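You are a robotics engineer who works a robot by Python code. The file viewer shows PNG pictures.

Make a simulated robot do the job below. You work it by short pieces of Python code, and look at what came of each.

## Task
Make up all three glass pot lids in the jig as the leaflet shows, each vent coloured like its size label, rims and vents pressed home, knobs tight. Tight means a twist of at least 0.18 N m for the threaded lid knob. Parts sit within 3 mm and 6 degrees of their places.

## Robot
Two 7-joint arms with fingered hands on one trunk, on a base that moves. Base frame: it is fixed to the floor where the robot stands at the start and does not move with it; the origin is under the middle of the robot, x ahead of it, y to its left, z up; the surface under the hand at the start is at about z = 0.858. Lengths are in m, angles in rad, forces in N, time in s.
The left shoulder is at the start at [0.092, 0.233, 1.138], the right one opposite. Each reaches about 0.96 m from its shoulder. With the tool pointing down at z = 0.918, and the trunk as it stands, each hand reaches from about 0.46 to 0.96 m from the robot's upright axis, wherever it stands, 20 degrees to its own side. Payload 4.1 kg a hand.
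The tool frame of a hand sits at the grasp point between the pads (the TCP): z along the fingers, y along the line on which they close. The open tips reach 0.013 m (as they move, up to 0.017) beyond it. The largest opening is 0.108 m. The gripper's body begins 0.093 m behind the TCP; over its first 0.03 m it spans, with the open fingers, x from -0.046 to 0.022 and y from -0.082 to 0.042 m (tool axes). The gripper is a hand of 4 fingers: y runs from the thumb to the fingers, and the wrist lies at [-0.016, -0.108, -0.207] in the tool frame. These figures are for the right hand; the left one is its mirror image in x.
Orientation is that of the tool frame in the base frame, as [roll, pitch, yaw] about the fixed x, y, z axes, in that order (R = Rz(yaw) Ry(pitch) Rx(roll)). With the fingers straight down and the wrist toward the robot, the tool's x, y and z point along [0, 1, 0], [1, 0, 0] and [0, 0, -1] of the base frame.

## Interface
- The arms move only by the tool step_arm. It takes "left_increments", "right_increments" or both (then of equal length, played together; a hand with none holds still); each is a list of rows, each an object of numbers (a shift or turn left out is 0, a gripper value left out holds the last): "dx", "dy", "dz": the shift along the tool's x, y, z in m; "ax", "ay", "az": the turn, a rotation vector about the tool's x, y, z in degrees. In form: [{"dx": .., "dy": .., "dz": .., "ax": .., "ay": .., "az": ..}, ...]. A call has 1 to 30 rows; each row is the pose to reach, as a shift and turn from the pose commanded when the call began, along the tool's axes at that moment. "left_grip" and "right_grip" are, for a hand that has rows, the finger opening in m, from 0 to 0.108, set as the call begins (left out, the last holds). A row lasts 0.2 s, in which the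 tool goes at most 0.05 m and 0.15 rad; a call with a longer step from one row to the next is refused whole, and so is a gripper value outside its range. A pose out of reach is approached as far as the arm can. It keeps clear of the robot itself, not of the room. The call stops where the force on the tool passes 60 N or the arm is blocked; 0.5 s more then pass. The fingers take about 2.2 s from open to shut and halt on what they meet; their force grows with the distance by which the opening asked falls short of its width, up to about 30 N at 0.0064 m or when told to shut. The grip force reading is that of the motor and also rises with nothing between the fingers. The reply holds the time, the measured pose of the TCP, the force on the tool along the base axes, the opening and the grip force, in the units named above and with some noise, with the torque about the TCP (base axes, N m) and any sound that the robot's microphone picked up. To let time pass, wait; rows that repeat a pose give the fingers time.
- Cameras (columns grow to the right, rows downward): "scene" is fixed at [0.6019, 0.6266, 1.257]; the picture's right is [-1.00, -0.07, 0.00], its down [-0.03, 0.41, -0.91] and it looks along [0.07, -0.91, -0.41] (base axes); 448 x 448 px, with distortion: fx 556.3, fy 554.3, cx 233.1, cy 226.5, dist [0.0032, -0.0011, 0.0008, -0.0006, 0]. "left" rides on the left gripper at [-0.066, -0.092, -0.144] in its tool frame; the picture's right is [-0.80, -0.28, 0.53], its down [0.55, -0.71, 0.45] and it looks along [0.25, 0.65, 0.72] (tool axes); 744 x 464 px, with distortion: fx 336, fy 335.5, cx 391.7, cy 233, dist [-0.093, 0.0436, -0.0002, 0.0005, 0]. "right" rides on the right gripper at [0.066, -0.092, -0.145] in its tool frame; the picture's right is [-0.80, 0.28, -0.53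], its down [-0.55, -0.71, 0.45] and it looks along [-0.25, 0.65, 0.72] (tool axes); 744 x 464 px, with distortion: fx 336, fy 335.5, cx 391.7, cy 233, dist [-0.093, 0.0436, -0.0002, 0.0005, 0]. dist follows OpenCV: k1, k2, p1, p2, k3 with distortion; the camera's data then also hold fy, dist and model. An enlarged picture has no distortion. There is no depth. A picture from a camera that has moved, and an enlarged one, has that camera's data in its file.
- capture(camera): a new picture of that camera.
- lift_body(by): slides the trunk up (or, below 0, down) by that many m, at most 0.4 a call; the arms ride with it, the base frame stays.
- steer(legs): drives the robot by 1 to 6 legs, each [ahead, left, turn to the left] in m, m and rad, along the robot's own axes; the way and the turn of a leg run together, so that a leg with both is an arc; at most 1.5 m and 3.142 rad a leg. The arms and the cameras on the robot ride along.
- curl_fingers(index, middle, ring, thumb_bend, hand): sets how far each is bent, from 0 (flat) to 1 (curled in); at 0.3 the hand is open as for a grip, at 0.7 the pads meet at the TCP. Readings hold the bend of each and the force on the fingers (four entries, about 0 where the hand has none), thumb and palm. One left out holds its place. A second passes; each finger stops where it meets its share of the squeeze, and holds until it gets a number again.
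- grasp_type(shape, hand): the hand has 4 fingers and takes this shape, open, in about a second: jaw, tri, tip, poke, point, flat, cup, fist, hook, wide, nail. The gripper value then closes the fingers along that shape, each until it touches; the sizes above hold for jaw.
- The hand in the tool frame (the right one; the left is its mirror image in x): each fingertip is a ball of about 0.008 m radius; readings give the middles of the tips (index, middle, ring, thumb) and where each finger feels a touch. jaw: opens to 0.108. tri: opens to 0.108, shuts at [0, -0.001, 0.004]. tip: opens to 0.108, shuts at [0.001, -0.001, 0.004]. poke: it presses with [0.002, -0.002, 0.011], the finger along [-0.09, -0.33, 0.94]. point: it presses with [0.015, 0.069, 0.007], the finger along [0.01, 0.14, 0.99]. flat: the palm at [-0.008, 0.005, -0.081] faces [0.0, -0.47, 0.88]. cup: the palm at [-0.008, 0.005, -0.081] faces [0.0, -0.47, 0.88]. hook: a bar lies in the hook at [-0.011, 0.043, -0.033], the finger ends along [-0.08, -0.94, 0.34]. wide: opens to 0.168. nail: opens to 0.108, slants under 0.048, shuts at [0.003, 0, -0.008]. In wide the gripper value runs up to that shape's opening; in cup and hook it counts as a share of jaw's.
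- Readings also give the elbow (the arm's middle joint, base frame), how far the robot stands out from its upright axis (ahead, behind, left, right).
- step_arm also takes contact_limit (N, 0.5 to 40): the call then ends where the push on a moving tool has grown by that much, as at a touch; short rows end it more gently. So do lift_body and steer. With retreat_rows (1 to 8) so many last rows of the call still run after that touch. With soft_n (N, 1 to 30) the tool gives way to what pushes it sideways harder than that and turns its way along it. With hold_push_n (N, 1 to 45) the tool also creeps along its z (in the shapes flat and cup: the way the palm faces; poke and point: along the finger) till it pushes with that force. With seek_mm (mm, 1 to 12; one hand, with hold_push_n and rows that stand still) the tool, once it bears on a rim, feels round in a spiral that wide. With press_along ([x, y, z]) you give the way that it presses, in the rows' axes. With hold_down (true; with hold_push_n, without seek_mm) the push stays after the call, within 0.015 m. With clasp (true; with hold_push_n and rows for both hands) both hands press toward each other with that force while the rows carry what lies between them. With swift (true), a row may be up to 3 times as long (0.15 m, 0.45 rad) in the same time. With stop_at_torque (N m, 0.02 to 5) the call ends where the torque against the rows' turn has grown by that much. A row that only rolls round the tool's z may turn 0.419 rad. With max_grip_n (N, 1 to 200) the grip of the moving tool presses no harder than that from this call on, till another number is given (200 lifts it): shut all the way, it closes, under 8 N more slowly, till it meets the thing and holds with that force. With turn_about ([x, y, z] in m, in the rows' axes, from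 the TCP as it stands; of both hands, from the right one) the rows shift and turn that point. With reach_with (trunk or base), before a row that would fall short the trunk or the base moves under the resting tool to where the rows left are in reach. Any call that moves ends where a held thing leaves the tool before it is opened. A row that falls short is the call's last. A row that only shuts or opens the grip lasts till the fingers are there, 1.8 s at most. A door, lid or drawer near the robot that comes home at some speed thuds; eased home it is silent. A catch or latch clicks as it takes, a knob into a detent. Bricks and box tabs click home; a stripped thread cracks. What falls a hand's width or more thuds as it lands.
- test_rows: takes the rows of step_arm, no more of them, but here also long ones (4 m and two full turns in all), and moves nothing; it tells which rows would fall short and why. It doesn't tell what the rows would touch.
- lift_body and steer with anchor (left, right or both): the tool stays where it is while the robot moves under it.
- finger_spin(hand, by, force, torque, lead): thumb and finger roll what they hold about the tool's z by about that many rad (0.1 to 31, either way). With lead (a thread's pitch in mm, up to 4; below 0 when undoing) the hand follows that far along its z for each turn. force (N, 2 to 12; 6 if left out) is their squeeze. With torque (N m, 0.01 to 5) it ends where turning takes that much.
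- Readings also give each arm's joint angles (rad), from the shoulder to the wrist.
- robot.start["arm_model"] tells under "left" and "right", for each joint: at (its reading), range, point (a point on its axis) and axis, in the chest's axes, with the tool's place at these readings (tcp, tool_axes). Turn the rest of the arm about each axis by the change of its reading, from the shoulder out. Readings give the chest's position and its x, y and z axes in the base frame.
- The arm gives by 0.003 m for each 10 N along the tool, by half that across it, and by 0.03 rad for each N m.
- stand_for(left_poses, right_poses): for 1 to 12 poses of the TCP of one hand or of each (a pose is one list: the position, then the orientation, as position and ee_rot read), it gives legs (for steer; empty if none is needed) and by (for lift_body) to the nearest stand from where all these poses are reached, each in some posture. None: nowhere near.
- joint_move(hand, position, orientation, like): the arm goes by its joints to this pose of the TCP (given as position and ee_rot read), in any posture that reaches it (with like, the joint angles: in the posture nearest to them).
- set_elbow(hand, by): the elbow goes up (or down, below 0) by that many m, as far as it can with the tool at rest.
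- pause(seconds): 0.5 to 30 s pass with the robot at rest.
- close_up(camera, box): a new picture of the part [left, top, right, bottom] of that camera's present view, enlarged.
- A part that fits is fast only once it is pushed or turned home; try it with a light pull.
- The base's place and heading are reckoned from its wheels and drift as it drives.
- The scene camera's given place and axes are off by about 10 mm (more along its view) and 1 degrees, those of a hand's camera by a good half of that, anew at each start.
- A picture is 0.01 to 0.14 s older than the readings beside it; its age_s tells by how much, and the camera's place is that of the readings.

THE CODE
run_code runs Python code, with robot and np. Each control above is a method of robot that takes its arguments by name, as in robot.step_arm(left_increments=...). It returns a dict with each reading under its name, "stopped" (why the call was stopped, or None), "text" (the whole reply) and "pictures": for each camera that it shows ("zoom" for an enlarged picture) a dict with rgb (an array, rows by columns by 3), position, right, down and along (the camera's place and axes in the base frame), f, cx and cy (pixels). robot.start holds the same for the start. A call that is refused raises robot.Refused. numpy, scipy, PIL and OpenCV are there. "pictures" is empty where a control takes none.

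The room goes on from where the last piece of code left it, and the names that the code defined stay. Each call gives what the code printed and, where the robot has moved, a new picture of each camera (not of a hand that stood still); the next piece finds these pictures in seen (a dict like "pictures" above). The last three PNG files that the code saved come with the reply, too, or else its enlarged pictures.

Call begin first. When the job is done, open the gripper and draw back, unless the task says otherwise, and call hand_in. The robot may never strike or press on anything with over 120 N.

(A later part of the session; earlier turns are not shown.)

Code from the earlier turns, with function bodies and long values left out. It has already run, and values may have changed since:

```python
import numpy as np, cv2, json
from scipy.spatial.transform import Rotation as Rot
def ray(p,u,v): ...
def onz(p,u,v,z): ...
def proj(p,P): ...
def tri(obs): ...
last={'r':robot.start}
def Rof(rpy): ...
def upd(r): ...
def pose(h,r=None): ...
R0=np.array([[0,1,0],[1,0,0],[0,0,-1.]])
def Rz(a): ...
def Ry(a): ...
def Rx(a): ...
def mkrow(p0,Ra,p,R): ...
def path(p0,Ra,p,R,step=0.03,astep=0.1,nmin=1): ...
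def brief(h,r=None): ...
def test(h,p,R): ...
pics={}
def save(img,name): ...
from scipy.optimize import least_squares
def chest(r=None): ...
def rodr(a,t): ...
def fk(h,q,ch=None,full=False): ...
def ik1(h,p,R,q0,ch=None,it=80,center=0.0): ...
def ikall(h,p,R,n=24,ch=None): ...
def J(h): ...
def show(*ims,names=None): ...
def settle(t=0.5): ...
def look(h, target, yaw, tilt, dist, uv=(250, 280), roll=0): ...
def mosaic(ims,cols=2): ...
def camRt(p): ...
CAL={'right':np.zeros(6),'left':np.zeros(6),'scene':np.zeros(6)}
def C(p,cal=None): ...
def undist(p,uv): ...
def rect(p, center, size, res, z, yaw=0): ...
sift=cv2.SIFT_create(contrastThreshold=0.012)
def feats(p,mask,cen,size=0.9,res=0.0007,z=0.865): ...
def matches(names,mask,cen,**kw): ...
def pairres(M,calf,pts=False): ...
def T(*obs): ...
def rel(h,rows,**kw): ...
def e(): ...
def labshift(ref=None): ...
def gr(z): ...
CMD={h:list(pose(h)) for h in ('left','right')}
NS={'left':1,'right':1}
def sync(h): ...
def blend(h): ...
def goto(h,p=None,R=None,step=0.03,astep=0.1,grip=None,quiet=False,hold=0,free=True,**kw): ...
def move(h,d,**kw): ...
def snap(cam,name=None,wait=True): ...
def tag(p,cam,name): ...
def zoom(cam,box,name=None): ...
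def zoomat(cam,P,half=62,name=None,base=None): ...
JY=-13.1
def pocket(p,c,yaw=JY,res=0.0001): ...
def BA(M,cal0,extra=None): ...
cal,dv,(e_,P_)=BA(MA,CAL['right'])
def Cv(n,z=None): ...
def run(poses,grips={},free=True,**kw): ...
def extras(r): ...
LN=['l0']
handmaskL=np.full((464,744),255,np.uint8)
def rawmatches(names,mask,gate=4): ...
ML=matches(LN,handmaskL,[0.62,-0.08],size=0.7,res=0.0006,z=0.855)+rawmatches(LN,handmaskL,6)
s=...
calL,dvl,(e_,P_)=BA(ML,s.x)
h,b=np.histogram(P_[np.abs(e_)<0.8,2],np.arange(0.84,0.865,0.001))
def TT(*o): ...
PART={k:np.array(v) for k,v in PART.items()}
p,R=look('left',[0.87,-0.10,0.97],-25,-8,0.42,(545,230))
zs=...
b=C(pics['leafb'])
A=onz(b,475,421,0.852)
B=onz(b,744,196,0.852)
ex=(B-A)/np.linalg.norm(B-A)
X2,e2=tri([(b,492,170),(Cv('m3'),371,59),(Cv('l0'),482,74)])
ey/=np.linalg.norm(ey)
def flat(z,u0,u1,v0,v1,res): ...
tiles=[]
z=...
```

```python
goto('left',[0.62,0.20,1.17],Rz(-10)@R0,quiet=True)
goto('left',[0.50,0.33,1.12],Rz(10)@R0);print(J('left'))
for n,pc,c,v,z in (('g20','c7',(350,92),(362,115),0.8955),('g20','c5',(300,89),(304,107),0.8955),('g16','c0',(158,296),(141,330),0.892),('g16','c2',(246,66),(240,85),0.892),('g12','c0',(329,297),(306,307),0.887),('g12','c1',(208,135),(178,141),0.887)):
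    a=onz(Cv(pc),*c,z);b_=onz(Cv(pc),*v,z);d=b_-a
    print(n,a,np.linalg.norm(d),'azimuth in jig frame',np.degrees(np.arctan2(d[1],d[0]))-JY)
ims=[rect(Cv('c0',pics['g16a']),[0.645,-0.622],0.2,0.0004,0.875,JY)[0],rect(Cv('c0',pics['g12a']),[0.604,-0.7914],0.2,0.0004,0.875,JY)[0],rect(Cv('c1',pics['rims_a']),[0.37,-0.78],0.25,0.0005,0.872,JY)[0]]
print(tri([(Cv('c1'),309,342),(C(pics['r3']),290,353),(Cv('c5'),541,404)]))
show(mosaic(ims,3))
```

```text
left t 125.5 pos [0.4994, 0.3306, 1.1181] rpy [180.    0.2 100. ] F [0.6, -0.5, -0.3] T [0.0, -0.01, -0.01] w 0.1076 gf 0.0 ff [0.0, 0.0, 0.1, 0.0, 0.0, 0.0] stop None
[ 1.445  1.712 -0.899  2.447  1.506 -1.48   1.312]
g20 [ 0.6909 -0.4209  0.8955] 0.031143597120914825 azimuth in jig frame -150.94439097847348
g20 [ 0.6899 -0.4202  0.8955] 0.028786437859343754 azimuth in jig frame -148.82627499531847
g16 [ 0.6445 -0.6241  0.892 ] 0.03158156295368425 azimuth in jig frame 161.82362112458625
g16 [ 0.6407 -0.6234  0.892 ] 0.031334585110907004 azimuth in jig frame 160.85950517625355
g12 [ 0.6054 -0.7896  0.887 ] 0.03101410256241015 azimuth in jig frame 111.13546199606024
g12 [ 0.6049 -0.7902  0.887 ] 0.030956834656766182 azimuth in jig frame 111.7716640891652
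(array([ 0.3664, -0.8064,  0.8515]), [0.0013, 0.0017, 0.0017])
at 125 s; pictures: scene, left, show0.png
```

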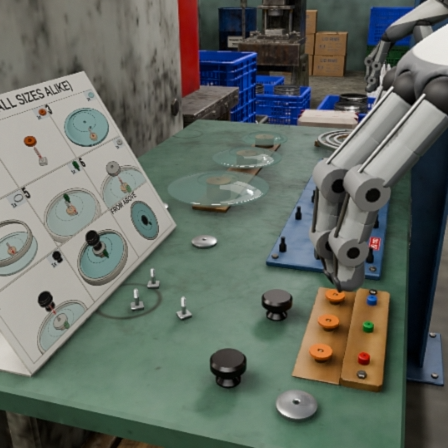

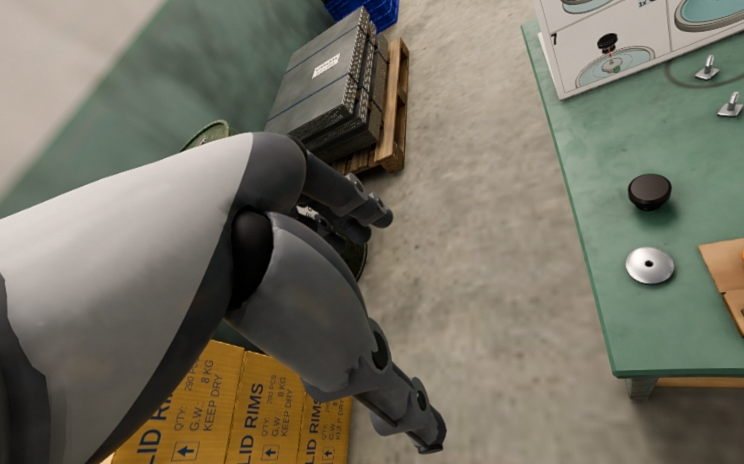

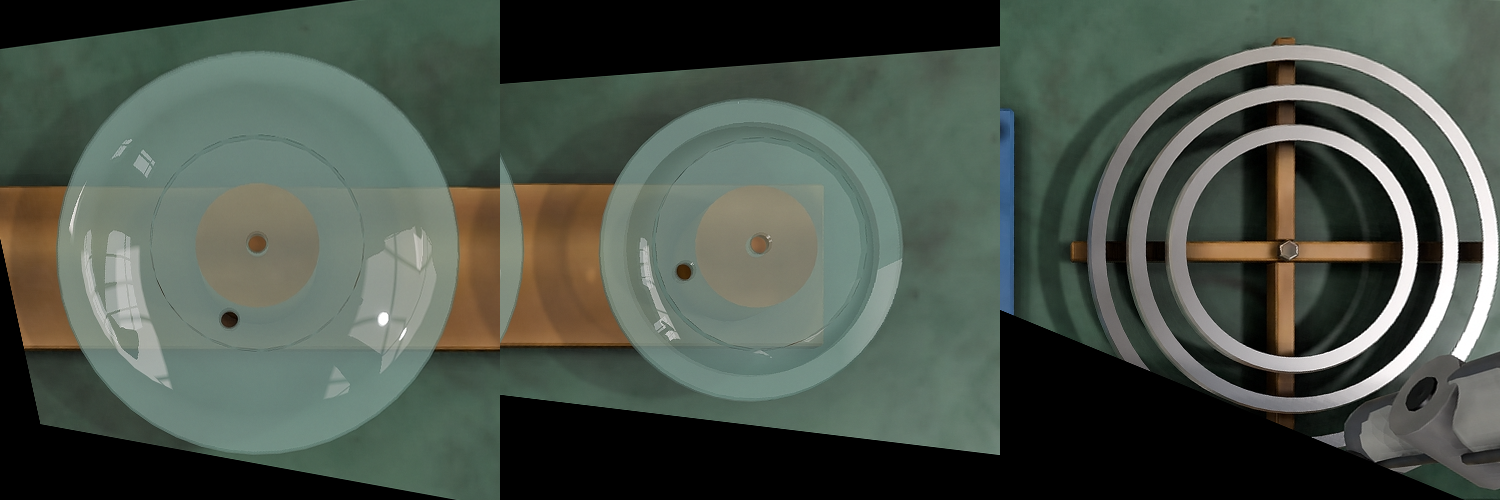

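```python
print(J('right'))
print(test('right',[0.62,0.0,1.0],Rz(0)@R0))
def track(h,q,wps,ch=None,verbose=True):
    p0,Ra=fk(h,q,ch);out=[]
    for p,R in wps:
        for pp,RR in path(p0,Ra,np.array(p,float),R,0.05,0.15): q,er,m=ik1(h,pp,RR,q,ch,it=25,center=0.15)
        p0,Ra=np.array(p,float),R;out.append((q,er,m))
        if verbose: print(np.round(p,3),q.round(2),'err',round(er,4),'marg',round(m,2),'elbow',fk(h,q,ch,True)[2][3].round(2))
    return out
wps=[([0.70,0.0,0.88],Rz(0)@R0),([0.53,0.08,0.87],Rz(10)@R0),([0.456,-0.03,0.87],Rz(0)@R0),([0.49,-0.23,0.91],Rz(-13)@R0),([0.44,-0.43,0.91],Rz(-30)@R0),([0.40,-0.6,0.91],Rz(-45)@R0),([0.6,-0.79,0.88],Rz(-45)@R0),([0.37,-0.8,0.88],Rz(-60)@R0),([0.88,-0.39,0.88],Rz(-13)@R0)]
print('family A');track('right',np.array([1.73,0.52,-1.68,1.34,-1.93,1.04,-1.78]),wps);
print('family B');track('right',np.array([1.6,0.6,-1.3,1.8,1.1,-1.3,1.3]),wps);
print('current');track('right',J('right'),wps[::-1]);
```

```text
[-0.243  1.616  0.941  2.229 -1.602  1.847 -2.079]
right hand would fall short: row 4, 5, 6 (row 4: joint 1, 2 at its end (1 is at the shoulder); short by 0.029 m and 0.035 rad; another posture of the arm reaches the last pose; with reach_with the robot looks for a place from which the rows are in reach)
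right fingertips at the last pose, as now bent (base frame): [[0.682, 0.01, 0.995], [0.683, -0.009, 0.995], [0.683, -0.027, 0.999], [0.56, -0.007, 0.997]]
family A
[0.7  0.   0.88] [ 1.73  0.6  -1.68  1.39 -1.91  1.03 -1.81] err 0.0 marg 0.89 elbow [ 0.46 -0.29  1.21]
[0.53 0.08 0.87] [ 1.85  0.5  -1.67  1.83 -2.04  1.16 -1.41] err 0.0 marg 0.68 elbow [ 0.46 -0.24  1.24]
[ 0.456 -0.03   0.87 ] [ 1.87  0.67 -1.73  2.23 -2.1   1.33 -1.06] err 0.0 marg 0.29 elbow [ 0.44 -0.3   1.26]
[ 0.49 -0.23  0.91] [ 1.69  1.33 -1.62  2.32 -2.08  1.3  -1.44] err 0.0 marg 0.19 elbow [ 0.31 -0.52  1.25]
[ 0.44 -0.43  0.91] [ 1.28  1.9  -1.37  2.31 -2.05  1.14 -1.71] err 0.0 marg 0.2 elbow [ 0.11 -0.6   1.24]
[ 0.4  -0.6   0.91] [ 0.91  2.16 -1.27  2.04 -1.91  0.81 -1.89] err 0.0 marg 0.4 elbow [ 0.03 -0.58  1.28]
[ 0.6  -0.79  0.88] [ 0.9   1.54 -1.12  0.84 -1.55  0.82 -2.75] err 0.0 marg 0.25 elbow [ 0.21 -0.6   1.14]
[ 0.37 -0.8   0.88] [ 0.5   2.09 -1.25  1.47 -1.48  0.5  -2.26] err 0.0 marg 0.47 elbow [ 0.06 -0.58  1.27]
[ 0.88 -0.39  0.88] [ 1.4   0.76 -1.37  0.41 -1.56  0.86 -2.96] err 0.0 marg 0.05 elbow [ 0.44 -0.39  1.11]
family B
[0.7  0.   0.88] [ 1.47  0.62 -1.47  1.75  0.87 -1.31  1.58] err 0.0 marg 0.7 elbow [ 0.46 -0.33  1.12]
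[0.53 0.08 0.87] [ 1.53  0.53 -1.56  2.16  0.8  -1.48  1.89] err 0.0 marg 0.35 elbow [ 0.47 -0.29  1.13]
[ 0.456 -0.03   0.87 ] [ 1.53  0.74 -1.67  2.51  0.76 -1.65  2.2 ] err 0.0167 marg 0.0 elbow [ 0.45 -0.37  1.15]
[ 0.49 -0.23  0.91] [ 1.34  1.36 -1.5   2.51  0.78 -1.49  1.91] err 0.0699 marg 0.0 elbow [ 0.3  -0.55  1.17]
[ 0.44 -0.43  0.91] [ 0.82  1.94 -1.18  2.51  0.73 -1.15  1.81] err 0.0626 marg 0.0 elbow [ 0.09 -0.6   1.23]
[ 0.4  -0.6   0.91] [ 0.65  2.21 -1.29  2.36  0.74 -0.76  1.81] err 0.0 marg 0.15 elbow [ 0.03 -0.57  1.3 ]
[ 0.6  -0.79  0.88] [ 0.77  1.56 -1.01  1.28  1.21 -0.87  0.93] err 0.0 marg 1.01 elbow [ 0.19 -0.6   1.13]
[ 0.37 -0.8   0.88] [ 0.35  2.14 -1.23  1.85  0.96 -0.46  1.71] err 0.0 marg 0.43 elbow [ 0.06 -0.58  1.29]
[ 0.88 -0.39  0.88] [ 1.26  0.77 -1.09  0.89  1.04 -1.01  0.68] err 0.0 marg 0.85 elbow [ 0.43 -0.4   1.08]
current
[ 0.88 -0.39  0.88] [-1.15  2.57  0.69  0.67 -0.38  0.49 -3.  ] err 0.268 marg 0.0 elbow [ 0.29 -0.48  1.28]
[ 0.37 -0.8   0.88] [ 0.09  2.13 -0.97  1.46 -1.33  0.39 -2.3 ] err 0.0 marg 0.43 elbow [ 0.08 -0.57  1.29]
[ 0.6  -0.79  0.88] [ 0.75  1.5  -0.82  0.84 -1.71  0.9  -2.76] err 0.0 marg 0.24 elbow [ 0.21 -0.6   1.12]
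[ 0.4  -0.6   0.91] [ 0.5   2.2  -0.95  2.02 -1.87  0.7  -1.83] err 0.0 marg 0.36 elbow [ 0.04 -0.56  1.31]
[ 0.44 -0.43  0.91] [ 0.55  1.89 -0.59  2.29 -2.01  1.16 -1.73] err 0.0 marg 0.23 elbow [ 0.11 -0.6   1.23]
[ 0.49 -0.23  0.91] [ 1.31  1.31 -1.15  2.32 -2.1   1.5  -1.58] err 0.0 marg 0.19 elbow [ 0.31 -0.54  1.17]
[ 0.456 -0.03   0.87 ] [ 1.81  0.69 -1.66  2.23 -2.11  1.38 -1.1 ] err 0.0 marg 0.28 elbow [ 0.44 -0.32  1.25]
[0.53 0.08 0.87] [ 1.85  0.5  -1.68  1.83 -2.04  1.16 -1.41] err 0.0 marg 0.68 elbow [ 0.46 -0.24  1.24]
[0.7  0.   0.88] [ 1.74  0.6  -1.68  1.39 -1.91  1.03 -1.81] err 0.0 marg 0.88 elbow [ 0.46 -0.29  1.21]
at 125 s; pictures: scene
```

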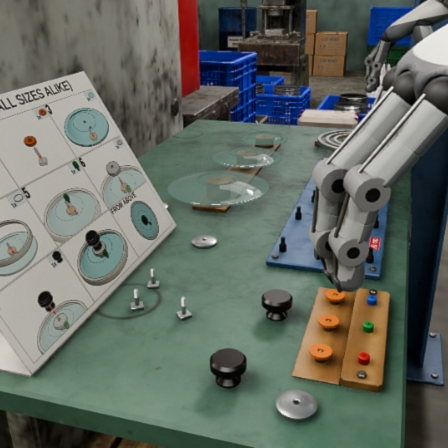

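```python
def jmove(h,p,R,like):
    r=upd(robot.joint_move(hand=h,position=[float(x) for x in p],orientation=[float(x) for x in Rot.from_matrix(R).as_euler('xyz')],like=[float(x) for x in like]))
    extras(r);CMD[h]=[np.array(p,float),np.array(R)];NS[h]=3;blend(h);brief(h);print(J(h));return r
goto('right',[0.42,-0.43,1.10],Rz(-25)@R0,quiet=True)
q,er,m=ik1('right',np.array([0.52,-0.3,1.08]),Rz(-20)@R0,[1.69,1.33,-1.62,2.32,-2.08,1.3,-1.44],center=0.2);print(q,er,m)
jmove('right',[0.52,-0.3,1.08],Rz(-20)@R0,q)
goto('right',[0.62,0.03,0.99],Rz(0)@R0);print(J('right'))
def shape(h,s):
    r=upd(robot.grasp_type(shape=s,hand=h));extras(r);return r
def grip(h,w,n=1,**kw):
    r=run({h:[tuple(CMD[h])]*n},{h:w},**kw);return r
def tips(h): return np.array(last['r'][h+'_fingertips'])
ims=[];ims2=[]
for s in ('tip','nail'):
    shape('right',s)
    for w in (0.04,0.02,0.006):
        grip('right',w);settle();print(s,w,last['r']['right_gripper_width'],last['r']['right_bend'],(tips('right')*1000).round(1).tolist())
        ims.append(zoomat('scene',[0.62,0.03,1.02],75));ims2.append(zoom('right',[270,170,520,400]))
show(mosaic(ims,3),mosaic(ims2,3))
```

```text
[ 1.876   1.5566 -1.4499  2.0707 -1.6994  1.4443 -1.8733] 2.530747961785253e-16 0.4425209878602612
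right t 131.4 pos [0.5204, -0.2992, 1.0803] rpy [-179.8   -0.1   69.9] F [-0.7, 0.3, 0.6] T [0.01, 0.02, -0.03] w 0.1075 gf 0.1 ff [0.1, 0.0, 0.1, 0.0, 0.0, 0.0] stop None
[ 1.81   1.559 -1.351  2.084 -1.7    1.485 -1.869]
right t 134.3 pos [0.6193, 0.0299, 0.9888] rpy [-179.9   -0.1   90. ] F [0.4, -0.7, -0.3] T [0.01, -0.03, 0.01] w 0.1075 gf 0.0 ff [0.0, 0.0, 0.1, 0.0, 0.1, 0.1] stop None
[ 1.798  0.674 -1.405  1.651 -1.904  1.372 -1.723]
tip 0.04 0.0382 [0.55, 0.93, 0.95, 0.55] [[-0.5, 27.4, 5.1], [-8.7, -4.2, -50.4], [-27.1, -7.2, -59.3], [-2.3, -28.7, 3.3]]
tip 0.02 0.0194 [0.61, 0.93, 0.95, 0.62] [[-0.1, 17.1, 5.2], [-9.6, -4.5, -50.3], [-27.7, -7.9, -59.3], [-0.9, -19.3, 2.6]]
tip 0.006 0.0064 [0.68, 0.93, 0.95, 0.68] [[1.7, 10.2, 3.4], [-10.0, -3.6, -51.0], [-27.6, -8.1, -59.7], [-0.1, -11.2, 3.1]]
nail 0.04 0.0404 [0.62, 0.93, 0.95, 0.29] [[0.8, 27.7, -8.2], [-9.6, -3.9, -51.8], [-27.1, -8.0, -60.9], [-0.9, -28.5, -8.9]]
nail 0.02 0.0204 [0.71, 0.93, 0.95, 0.3] [[1.9, 17.5, -8.3], [-9.6, -3.9, -51.8], [-27.1, -8.0, -60.9], [0.8, -18.5, -9.6]]
nail 0.006 0.0072 [0.73, 0.93, 0.95, 0.3] [[3.0, 11.6, -7.2], [-8.7, -4.1, -51.0], [-27.1, -8.0, -60.9], [2.6, -12.4, -8.9]]
at 148 s; pictures: scene, right, show0.png
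```

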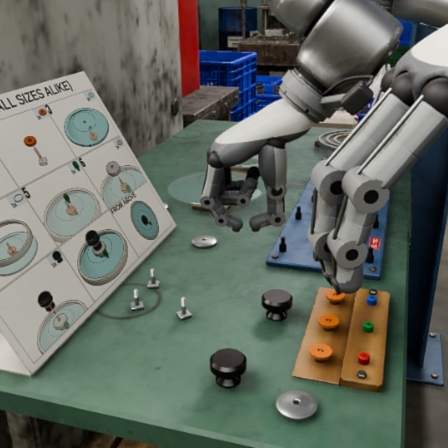

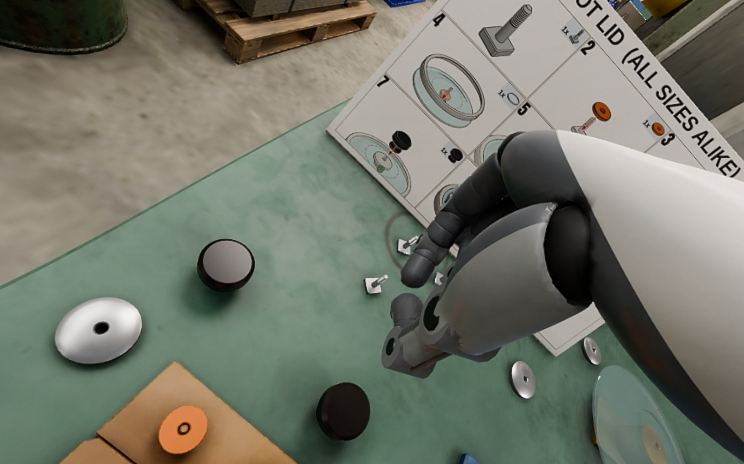

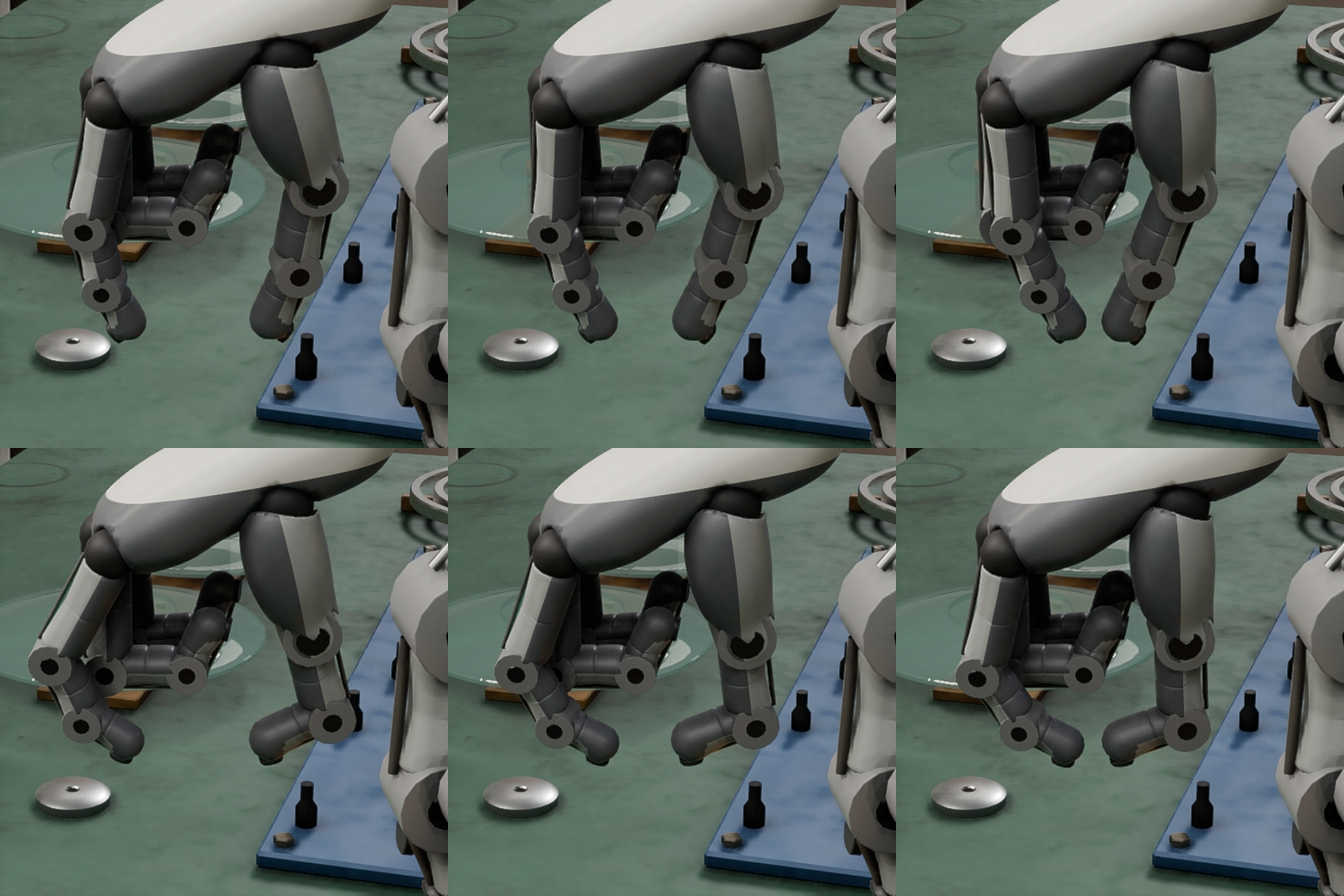

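```python
print(test('left',[0.40,0.42,1.10],Rz(35)@R0))
goto('left',[0.40,0.42,1.10],Rz(35)@R0);print(J('left'))
ims=[];ims2=[]
shape('right','tri')
for w in (0.04,0.02,0.006):
    grip('right',w);settle();print(w,last['r']['right_gripper_width'],last['r']['right_bend'],(tips('right')*1000).round(1).tolist())
    ims.append(zoomat('scene',[0.62,0.03,1.02],75));ims2.append(zoom('right',[270,170,520,400]))
s0=pics['s0']
SP=[(PART['o1'],(321,351)),(PART['o2'],(329,321)),(PART['o3'],(335,296)),(PART['red'],(364,355.5)),(PART['green'],(368.5,324.5)),(PART['blue'],(372,297.5)),(PART['wc'],(296.5,401.5)),(PART['wa'],(204.5,239)),([0.4896,-0.2295,0.8935],(332.5,219)),([0.4409,-0.4341,0.8905],(346,180)),([0.4027,-0.5976,0.8868],(354,158)),([0.6904,-0.4203,0.8955],(218.5,179)),(PART['k1'],(277,296)),(PART['k2'],(228,358))]
s=least_squares(lambda c:np.r_[np.concatenate([proj(C(s0,c),P)-uv for P,uv in SP]),c[:3]/0.02,c[3:]/0.015],np.zeros(6),x_scale=0.01)
CAL['scene']=s.x;print(s.x,s.fun.round(1))
show(mosaic(ims,3),mosaic(ims2,3))
```

```text
left hand would fall short: row 2 (row 2: joint 4 at its end (1 is at the shoulder); short by 0.019 m and 0.07 rad; another posture of the arm reaches the last pose; with reach_with the robot looks for a place from which the rows are in reach)
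left fingertips at the last pose, as now bent (base frame): [[0.455, 0.446, 1.097], [0.445, 0.462, 1.097], [0.435, 0.477, 1.101], [0.346, 0.389, 1.099]]
  ! ['left hand out of reach, approached as far as the arm can: row 5 (row 5: joint 4 at its end (1 is at the shoulder); short by 0.016 m and 0.052 rad)']
left t 152.3 pos [0.4147, 0.411, 1.1023] rpy [-179.7    0.2  122. ] F [-0.1, 0.5, 0.0] T [0.02, 0.02, 0.0] w 0.1076 gf 0.1 ff [0.1, 0.0, 0.0, 0.0, 0.0, 0.1] stop None
[-0.967  1.838  1.473  2.517  1.504 -1.607  1.541]
0.04 0.0413 [0.55, 0.55, 0.95, 0.54] [[8.8, 27.1, 4.2], [-9.4, 27.5, 4.1], [-27.0, -7.7, -58.7], [-1.1, -27.8, 3.2]]
0.02 0.0205 [0.63, 0.63, 0.95, 0.62] [[9.1, 17.8, 3.7], [-8.4, 18.3, 3.6], [-27.0, -7.3, -60.0], [-1.9, -18.7, 2.7]]
0.006 0.005 [0.67, 0.68, 0.95, 0.68] [[9.6, 10.2, 4.4], [-8.9, 9.9, 4.3], [-27.0, -7.3, -60.0], [1.2, -12.1, 3.2]]
[ 0.0059  0.01    0.0095  0.0033 -0.003   0.0179] [-0.3 -0.8 -0.4 -1.  -0.1 -1.7  0.4  0.7 -0.1  0.3  0.2  0.8  0.3 -1.   0.2 -0.2 -0.4  0.7  0.2  0.4  0.1  0.   0.1 -0.6 -0.1  1.1 -0.2  1.3  0.3
  0.5  0.5  0.2 -0.2  1.2]
at 160 s; pictures: scene, left, show0.png
```

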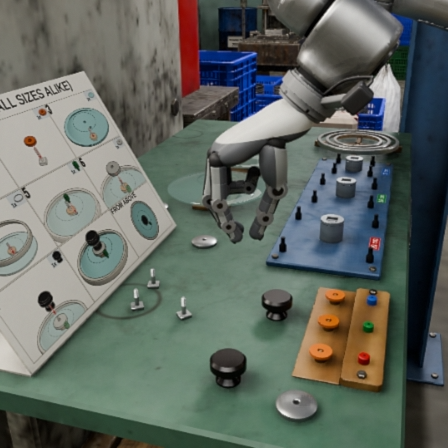

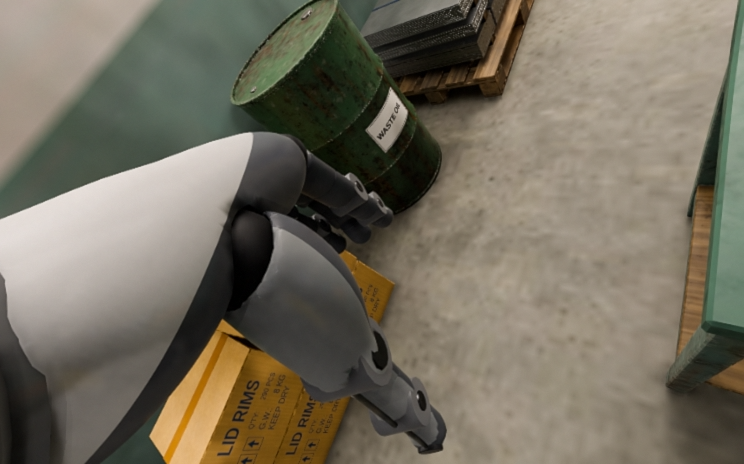

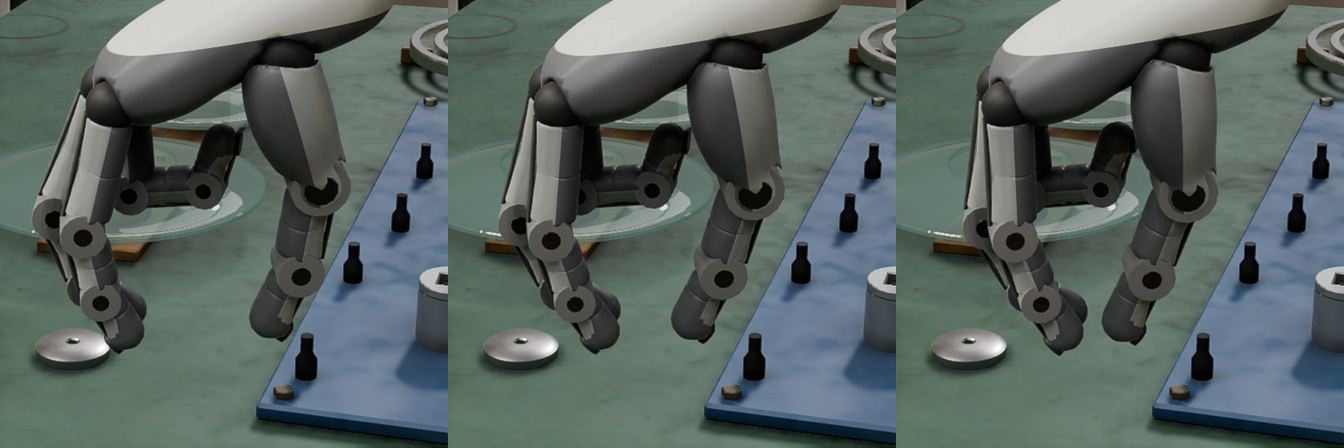

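```python
shape('right','tip');grip('right',0.025)
BOLT=[np.array([0.6957,-0.0042,0.855]),np.array([0.7605,-0.0206,0.855]),np.array([0.7505,-0.0787,0.855])]
for i,(a,b_) in enumerate(zip([(('m0',527,204),('m3',522,326),('m6',511,103)),(('m0',511,162),('m3',486,276),('m6',477,52)),(('m0',557,138),('m3',531,240),('m6',527,15))],BOLT)): print(TT(*a))
ims=[]
for k,(y,tl,d,uv) in enumerate([(0,10,0.27,(250,280)),(-25,0,0.29,(260,230))]):
    p,R=look('right',[0.735,-0.035,0.855],y,tl,d,uv);print(p)
    goto('right',p,R,quiet=True);b=snap('right','bv%d'%k)
    for i in range(3):
        z=zoomat('right',BOLT[i]+[0,0,0.005],62,'bolt%d_%d'%(i,k),base=b)
        ims.append(rect(C(z),BOLT[i],0.05,0.0001,0.855,0)[0])
show(mosaic(ims,3))
```

```text
(array([0.7008, 0.0005, 0.8521]), [0.001, 0.0017, 0.0008])
(array([ 0.7663, -0.017 ,  0.8543]), [0.0015, 0.0017, 0.0004])
(array([ 0.7556, -0.0756,  0.8539]), [0.0006, 0.0014, 0.0008])
[ 0.7385 -0.1036  0.959 ]
[ 0.6491 -0.0881  0.9591]
at 167 s; pictures: scene, right, show0.png
```

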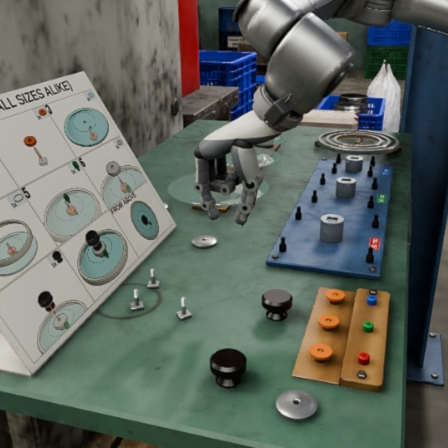

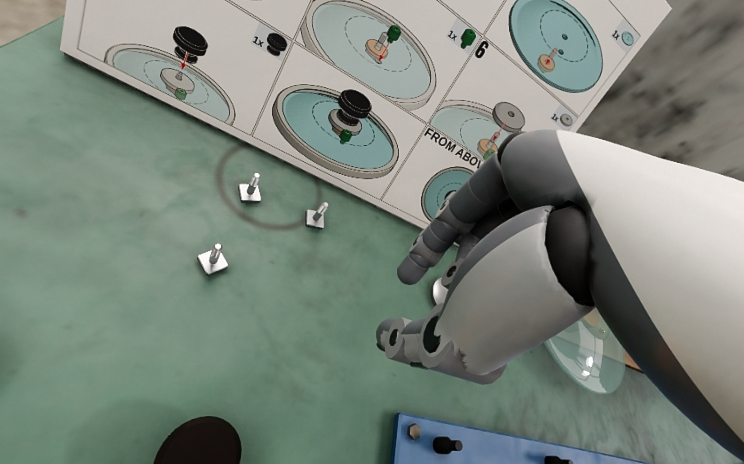

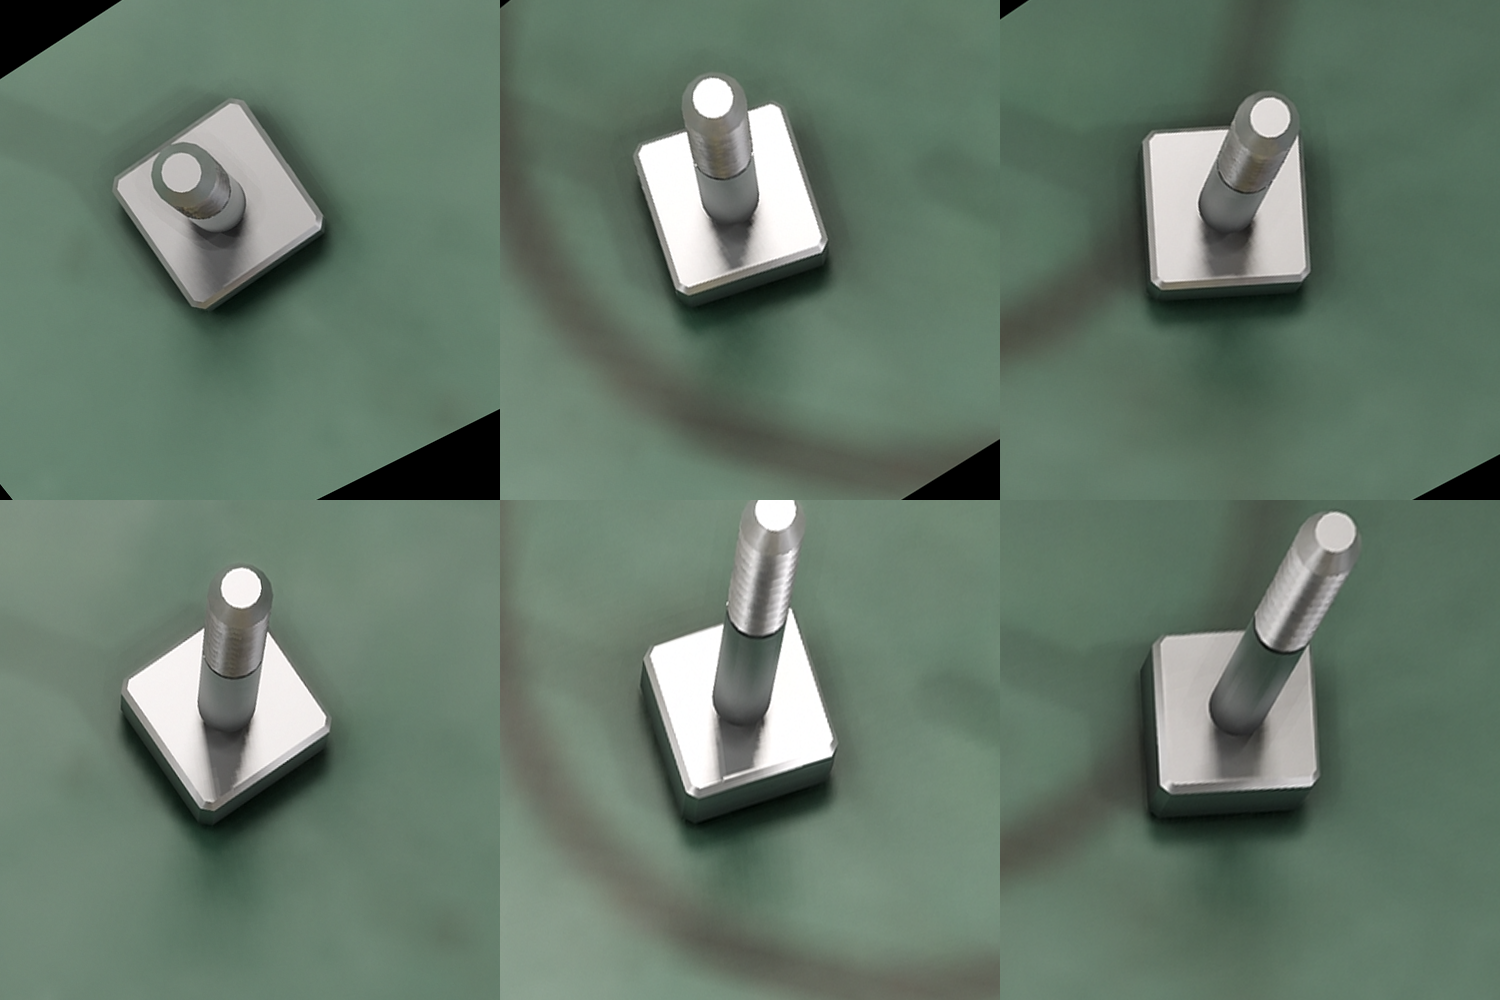

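```python
def mount(h):
    L=[p for p in pics.values() if p['cam']==h and 'cmd' in p and 'dist' in p]
    t=np.array([p['tool'][1].T@(camRt(p)[1]-p['tool'][0]) for p in L]);Rm=Rot.from_matrix([p['tool'][1].T@camRt(p)[0] for p in L]).mean().as_matrix()
    print(h,len(L),t.mean(0)*1000,t.std(0)*1000);return Rm,t.mean(0)
MT={h:mount(h) for h in ('left','right')}
print(np.array([p['tool'][1].T@(camRt(p)[1]-p['tool'][0]) for p in pics.values() if p['cam']=='right' and 'dist' in p])*1000)
def F(p):
    # calibrated camera with its position averaged over picture, reading and tracked command
    if p['cam']=='scene' or 'cmd' not in p: return C(p)
    Rm,tm=MT[p['cam']];R,t=camRt(p);Rt=R@Rm.T
    q=dict(p);q['position']=0.3*t+0.3*(p['tool'][0]+Rt@tm)+0.4*(p['cmd'][0]+Rt@tm);return C(q)
def toolof(p):
    Rm,tm=MT[p['cam']];q=F(p);cal=CAL[p['cam']]
    R,_=camRt(p);return q['position']-R@cal[3:]-R@Rm.T@tm,R@Rm.T
def TC(p):
    # camera described in the tool frame
    Rm,tm=MT[p['cam']];q=dict(p);q['position']=tm;q['right'],q['down'],q['along']=Rm.T;return C(q)
def drawpts(im,uv,col=(255,0,0),r=1):
    for u,v in np.atleast_2d(uv):
        if abs(u)<1e4 and abs(v)<1e4: cv2.circle(im,(int(round(u*16)),int(round(v*16))),int(r*16),col,-1,cv2.LINE_AA,4)
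def circ(c,r,n=60,R=np.eye(3)):
    a=np.linspace(0,2*np.pi,n,endpoint=False);return np.array(c)+np.c_[r*np.cos(a),r*np.sin(a),0*a]@R.T
def ball(cam,c,r):
    d=np.array(c)-cam['position'];d/=np.linalg.norm(d);a=np.cross(d,[1,0,0.]);a/=np.linalg.norm(a);return circ(c,r,40,np.c_[a,np.cross(d,a),d])
ims=[]
for w in (0.02,0.007):
    grip('right',w);settle();z=zoom('right',[320,240,480,370]);im=z['rgb'].copy();tp_=tips('right');print(tp_*1000)
    for k in (0,3): drawpts(im,proj(TC(z),ball(TC(z),tp_[k],0.008)));drawpts(im,proj(TC(z),tp_[k]),r=2)
    ims.append(im)
    z=zoomat('scene',CMD['right'][0],38);im=z['rgb'].copy();P,R=CMD['right']
    for k in (0,3): drawpts(im,proj(C(z),ball(C(z),P+R@tp_[k],0.008)))
    ims.append(im)
show(mosaic(ims,2))
def rpx(c,size,res,z,u,v,yaw=0):
    n=int(size/res);U=(u-(n-1)/2)*res;V=(v-(n-1)/2)*res;return np.r_[np.array(c[:2])+(Rz(yaw)@[-V,-U,0])[:2],z]
for i,(a,b_) in enumerate([((181,172),(241,87)),((212,97),(276,12)),((270,117),(335,31))]):
    o=[]
    for k,uv in enumerate((a,b_)):
        z=pics['bolt%d_%d'%(i,k)];o.append((F(z),*proj(C(z),rpx(BOLT[i],0.05,0.0001,0.855,*uv))))
    print(tri(o))
```

```text
left 8 [ -65.1396  -90.98   -144.9013] [0.6034 0.8831 0.5429]
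right 12 [  65.0968  -90.4255 -144.8856] [0.7457 0.6141 0.9275]
[[  64.1574  -93.9086 -144.3803]
 [  66.2092  -90.8058 -144.1462]
 [  65.289   -89.926  -143.6917]
 [  66.1136  -90.1722 -143.8519]
 [  64.4522  -89.9687 -146.0407]
 [  63.4408  -90.3294 -145.5989]
 [  65.1808  -89.6484 -142.8636]
 [  66.108   -92.6416 -144.5776]
 [  65.8335  -90.9221 -144.7249]
 [  65.2665  -90.4112 -144.7533]
 [  63.7286  -91.3215 -143.3456]
 [  63.7341  -90.9076 -143.9421]
 [  64.8119  -90.134  -143.8616]
 [  64.6298  -90.453  -144.0147]
 [  66.5765  -89.9782 -144.1892]
 [  64.7655  -91.8012 -145.7209]
 [  64.725   -89.5631 -145.6479]
 [  65.0525  -90.0494 -144.0871]
 [  65.0391  -90.3737 -145.9851]
 [  65.0053  -89.8124 -144.6538]
 [  66.2792  -90.3791 -143.595 ]
 [  65.7665  -90.2459 -145.9662]
 [  65.1504  -90.2423 -143.4936]
 [  64.3202  -90.8052 -145.6272]
 [  63.8517  -91.4029 -145.6464]]
[[ -0.5  16.6   5. ]
 [ -9.1  -3.8 -50. ]
 [-27.   -7.3 -60. ]
 [ -1.1 -18.8   2.7]]
[[  1.8  11.7   3.8]
 [ -9.5  -4.  -50.6]
 [-27.   -7.3 -60. ]
 [  0.1 -11.9   3.7]]
(array([ 0.7006, -0.001 ,  0.8798]), [0.0003, 0.0003])
(array([ 0.7659, -0.0187,  0.8795]), [0.0005, 0.0005])
(array([ 0.7553, -0.0764,  0.8793]), [0.0003, 0.0003])
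at 170 s; pictures: scene, right, show0.png
```

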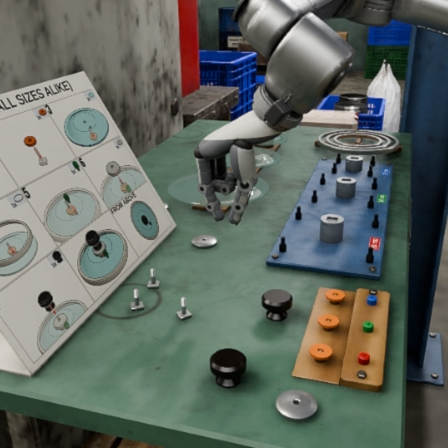

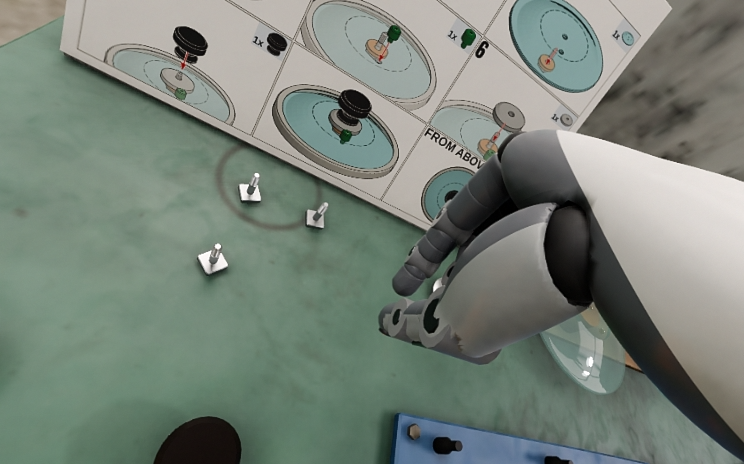

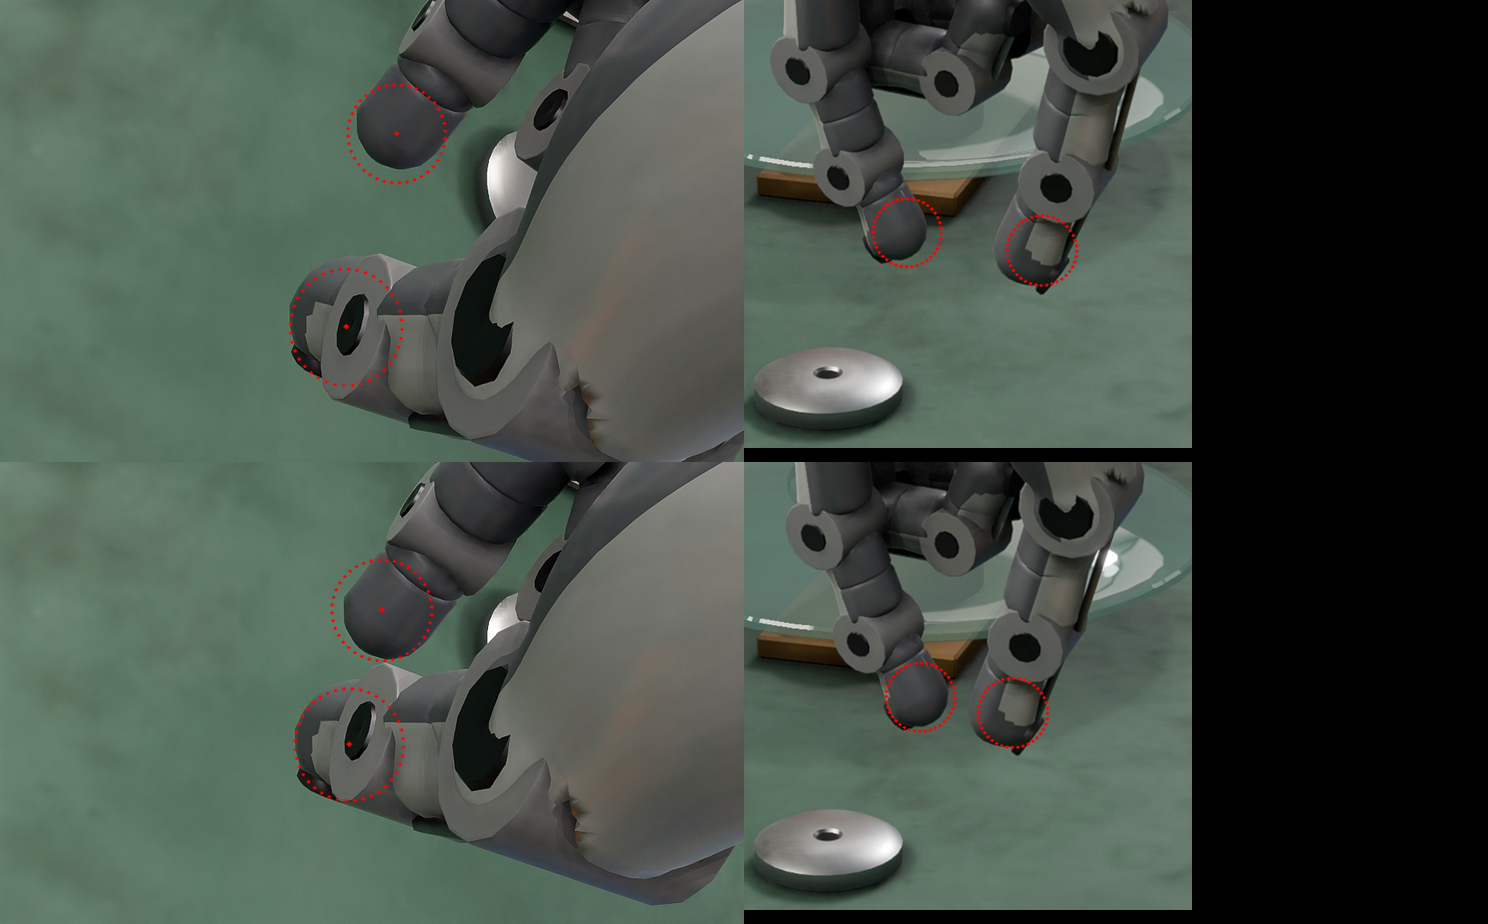

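```python
BOLT=[np.array([0.7005,-0.001,0.855]),np.array([0.7659,-0.0188,0.855]),np.array([0.7551,-0.0765,0.855])];BYAW=[35.4,18.2,2.4]
PINCH=np.array([0.0008,0.0006,0.0035])
def tcpfor(P,R,off=PINCH): return np.array(P,float)-R@off
def views2(h,P,half=80,sh=38):
    b=snap(h);z=zoomat(h,P,half,base=b);s=zoomat('scene',P,sh);return z,s
def marks(z,Ps,col=(255,0,0),r=1.2):
    im=z['rgb'].copy() if isinstance(z,dict) else z
    drawpts(im,proj(F(z),np.atleast_2d(Ps)),col,r);return im
R=Rz(0)@R0
goto('right',tcpfor(BOLT[2]+[0,0,0.06],R),R,grip=0.024,quiet=True)
goto('right',tcpfor(BOLT[2]+[0,0,0.036],R),R,step=0.01)
z,s=views2('right',BOLT[2]+[0,0,0.02])
ax=[BOLT[2]+[0,0,d] for d in np.arange(0,0.0251,0.005)]
i1=[marks(z,ax),marks(s,ax)]
goto('right',tcpfor(BOLT[2]+[0,0,0.016],R),R,step=0.005,contact_limit=3)
z,s=views2('right',BOLT[2]+[0,0,0.015])
show(mosaic(i1+[marks(z,ax),marks(s,ax)]))
```

```text
right t 172.5 pos [0.7555, -0.0787, 0.8946] rpy [180.    0.1  89.9] F [0.2, 0.1, -0.6] T [-0.04, 0.0, 0.02] w 0.0243 gf 0.2 ff [0.1, 0.0, 0.0, 0.0, 0.0, 0.0] stop None
right t 174.3 pos [0.7554, -0.0766, 0.8758] rpy [-180.     0.1   89.9] F [0.0, 0.5, 0.9] T [0.0, -0.03, -0.04] w 0.0243 gf 0.2 ff [0.0, 0.1, 0.1, 0.0, 0.0, 0.1] stop None
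at 175 s; pictures: scene, right, show0.png
```

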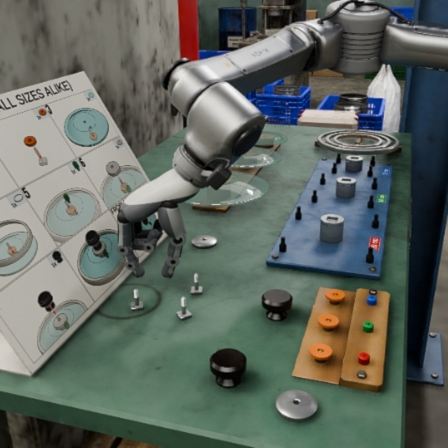

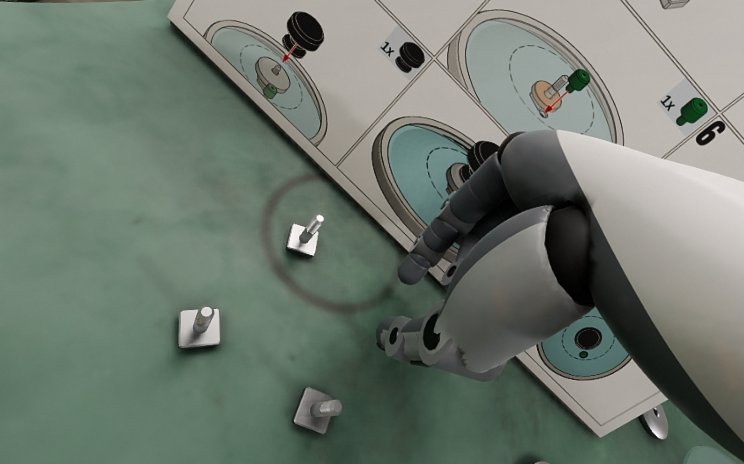

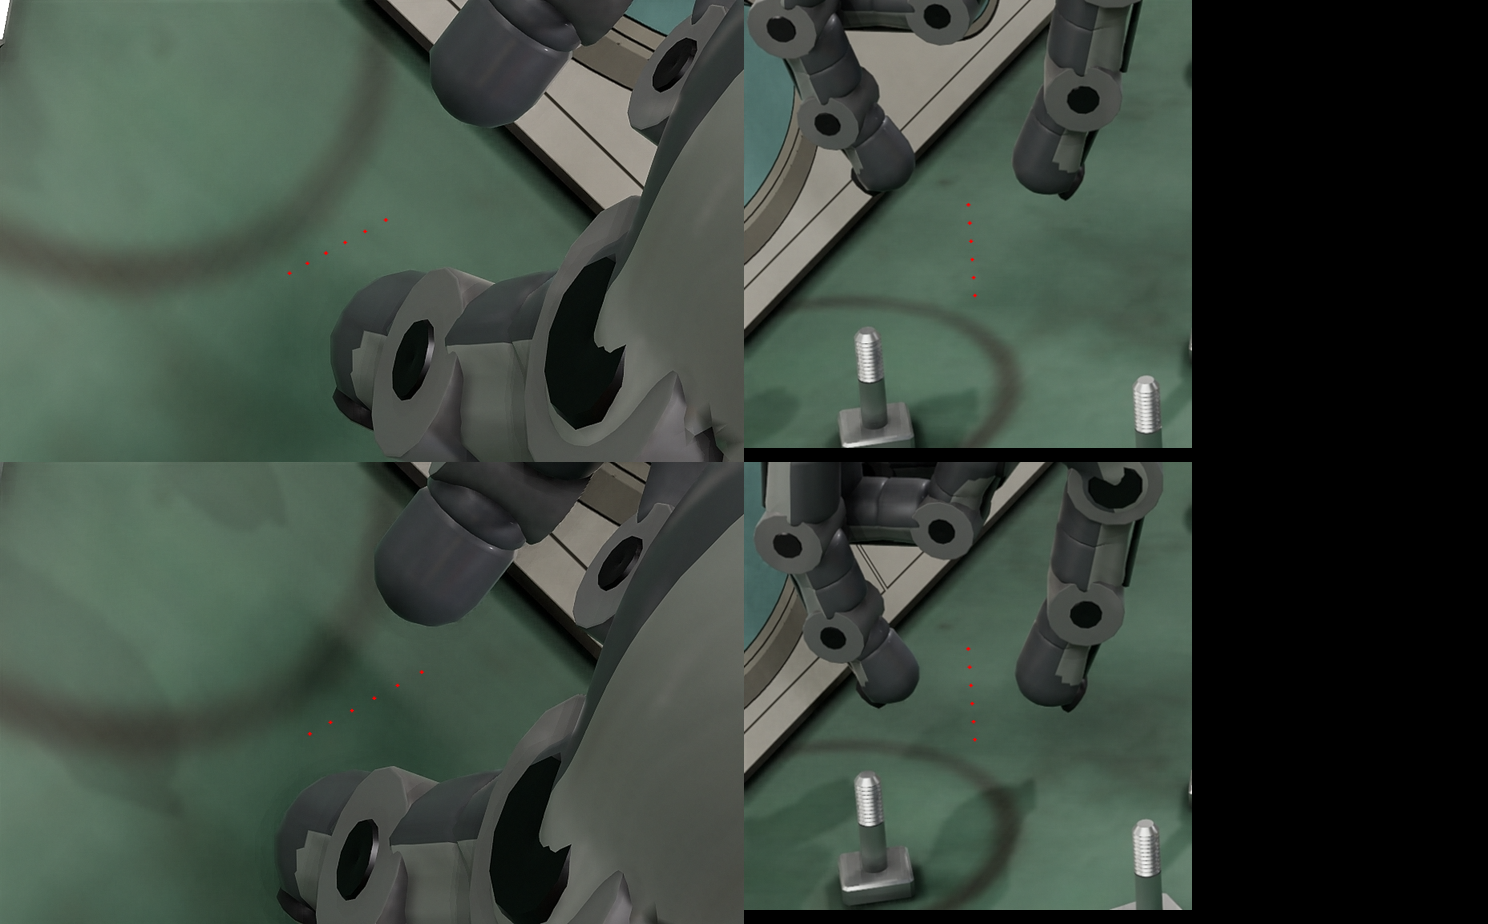

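```python
b=snap('right');nb=onz(F(b),314,411,0.855);print(nb)
move('right',[0,0,0.06],quiet=True)
BOLT[2]=nb
ims=[]
for k,(y,tl,d,uv) in enumerate([(0,0,0.235,(300,300)),(-20,0,0.25,(280,250))]):
    p,R=look('right',nb,y,tl,d,uv);print(p)
    goto('right',p,R,quiet=True);b=snap('right','bw%d'%k)
    for i in range(3):
        z=zoomat('right',BOLT[i]+[0,0,0.005],62,'bolt%d_%d'%(i,k),base=b)
        ims.append(rect(F(z),BOLT[i],0.05,0.0001,0.855,0)[0])
show(mosaic(ims,3))
```

```text
[ 0.6916 -0.0614  0.855 ]
[ 0.6875 -0.096   0.9222]
[ 0.6406 -0.1101  0.9275]
at 180 s; pictures: scene, right, show0.png
```

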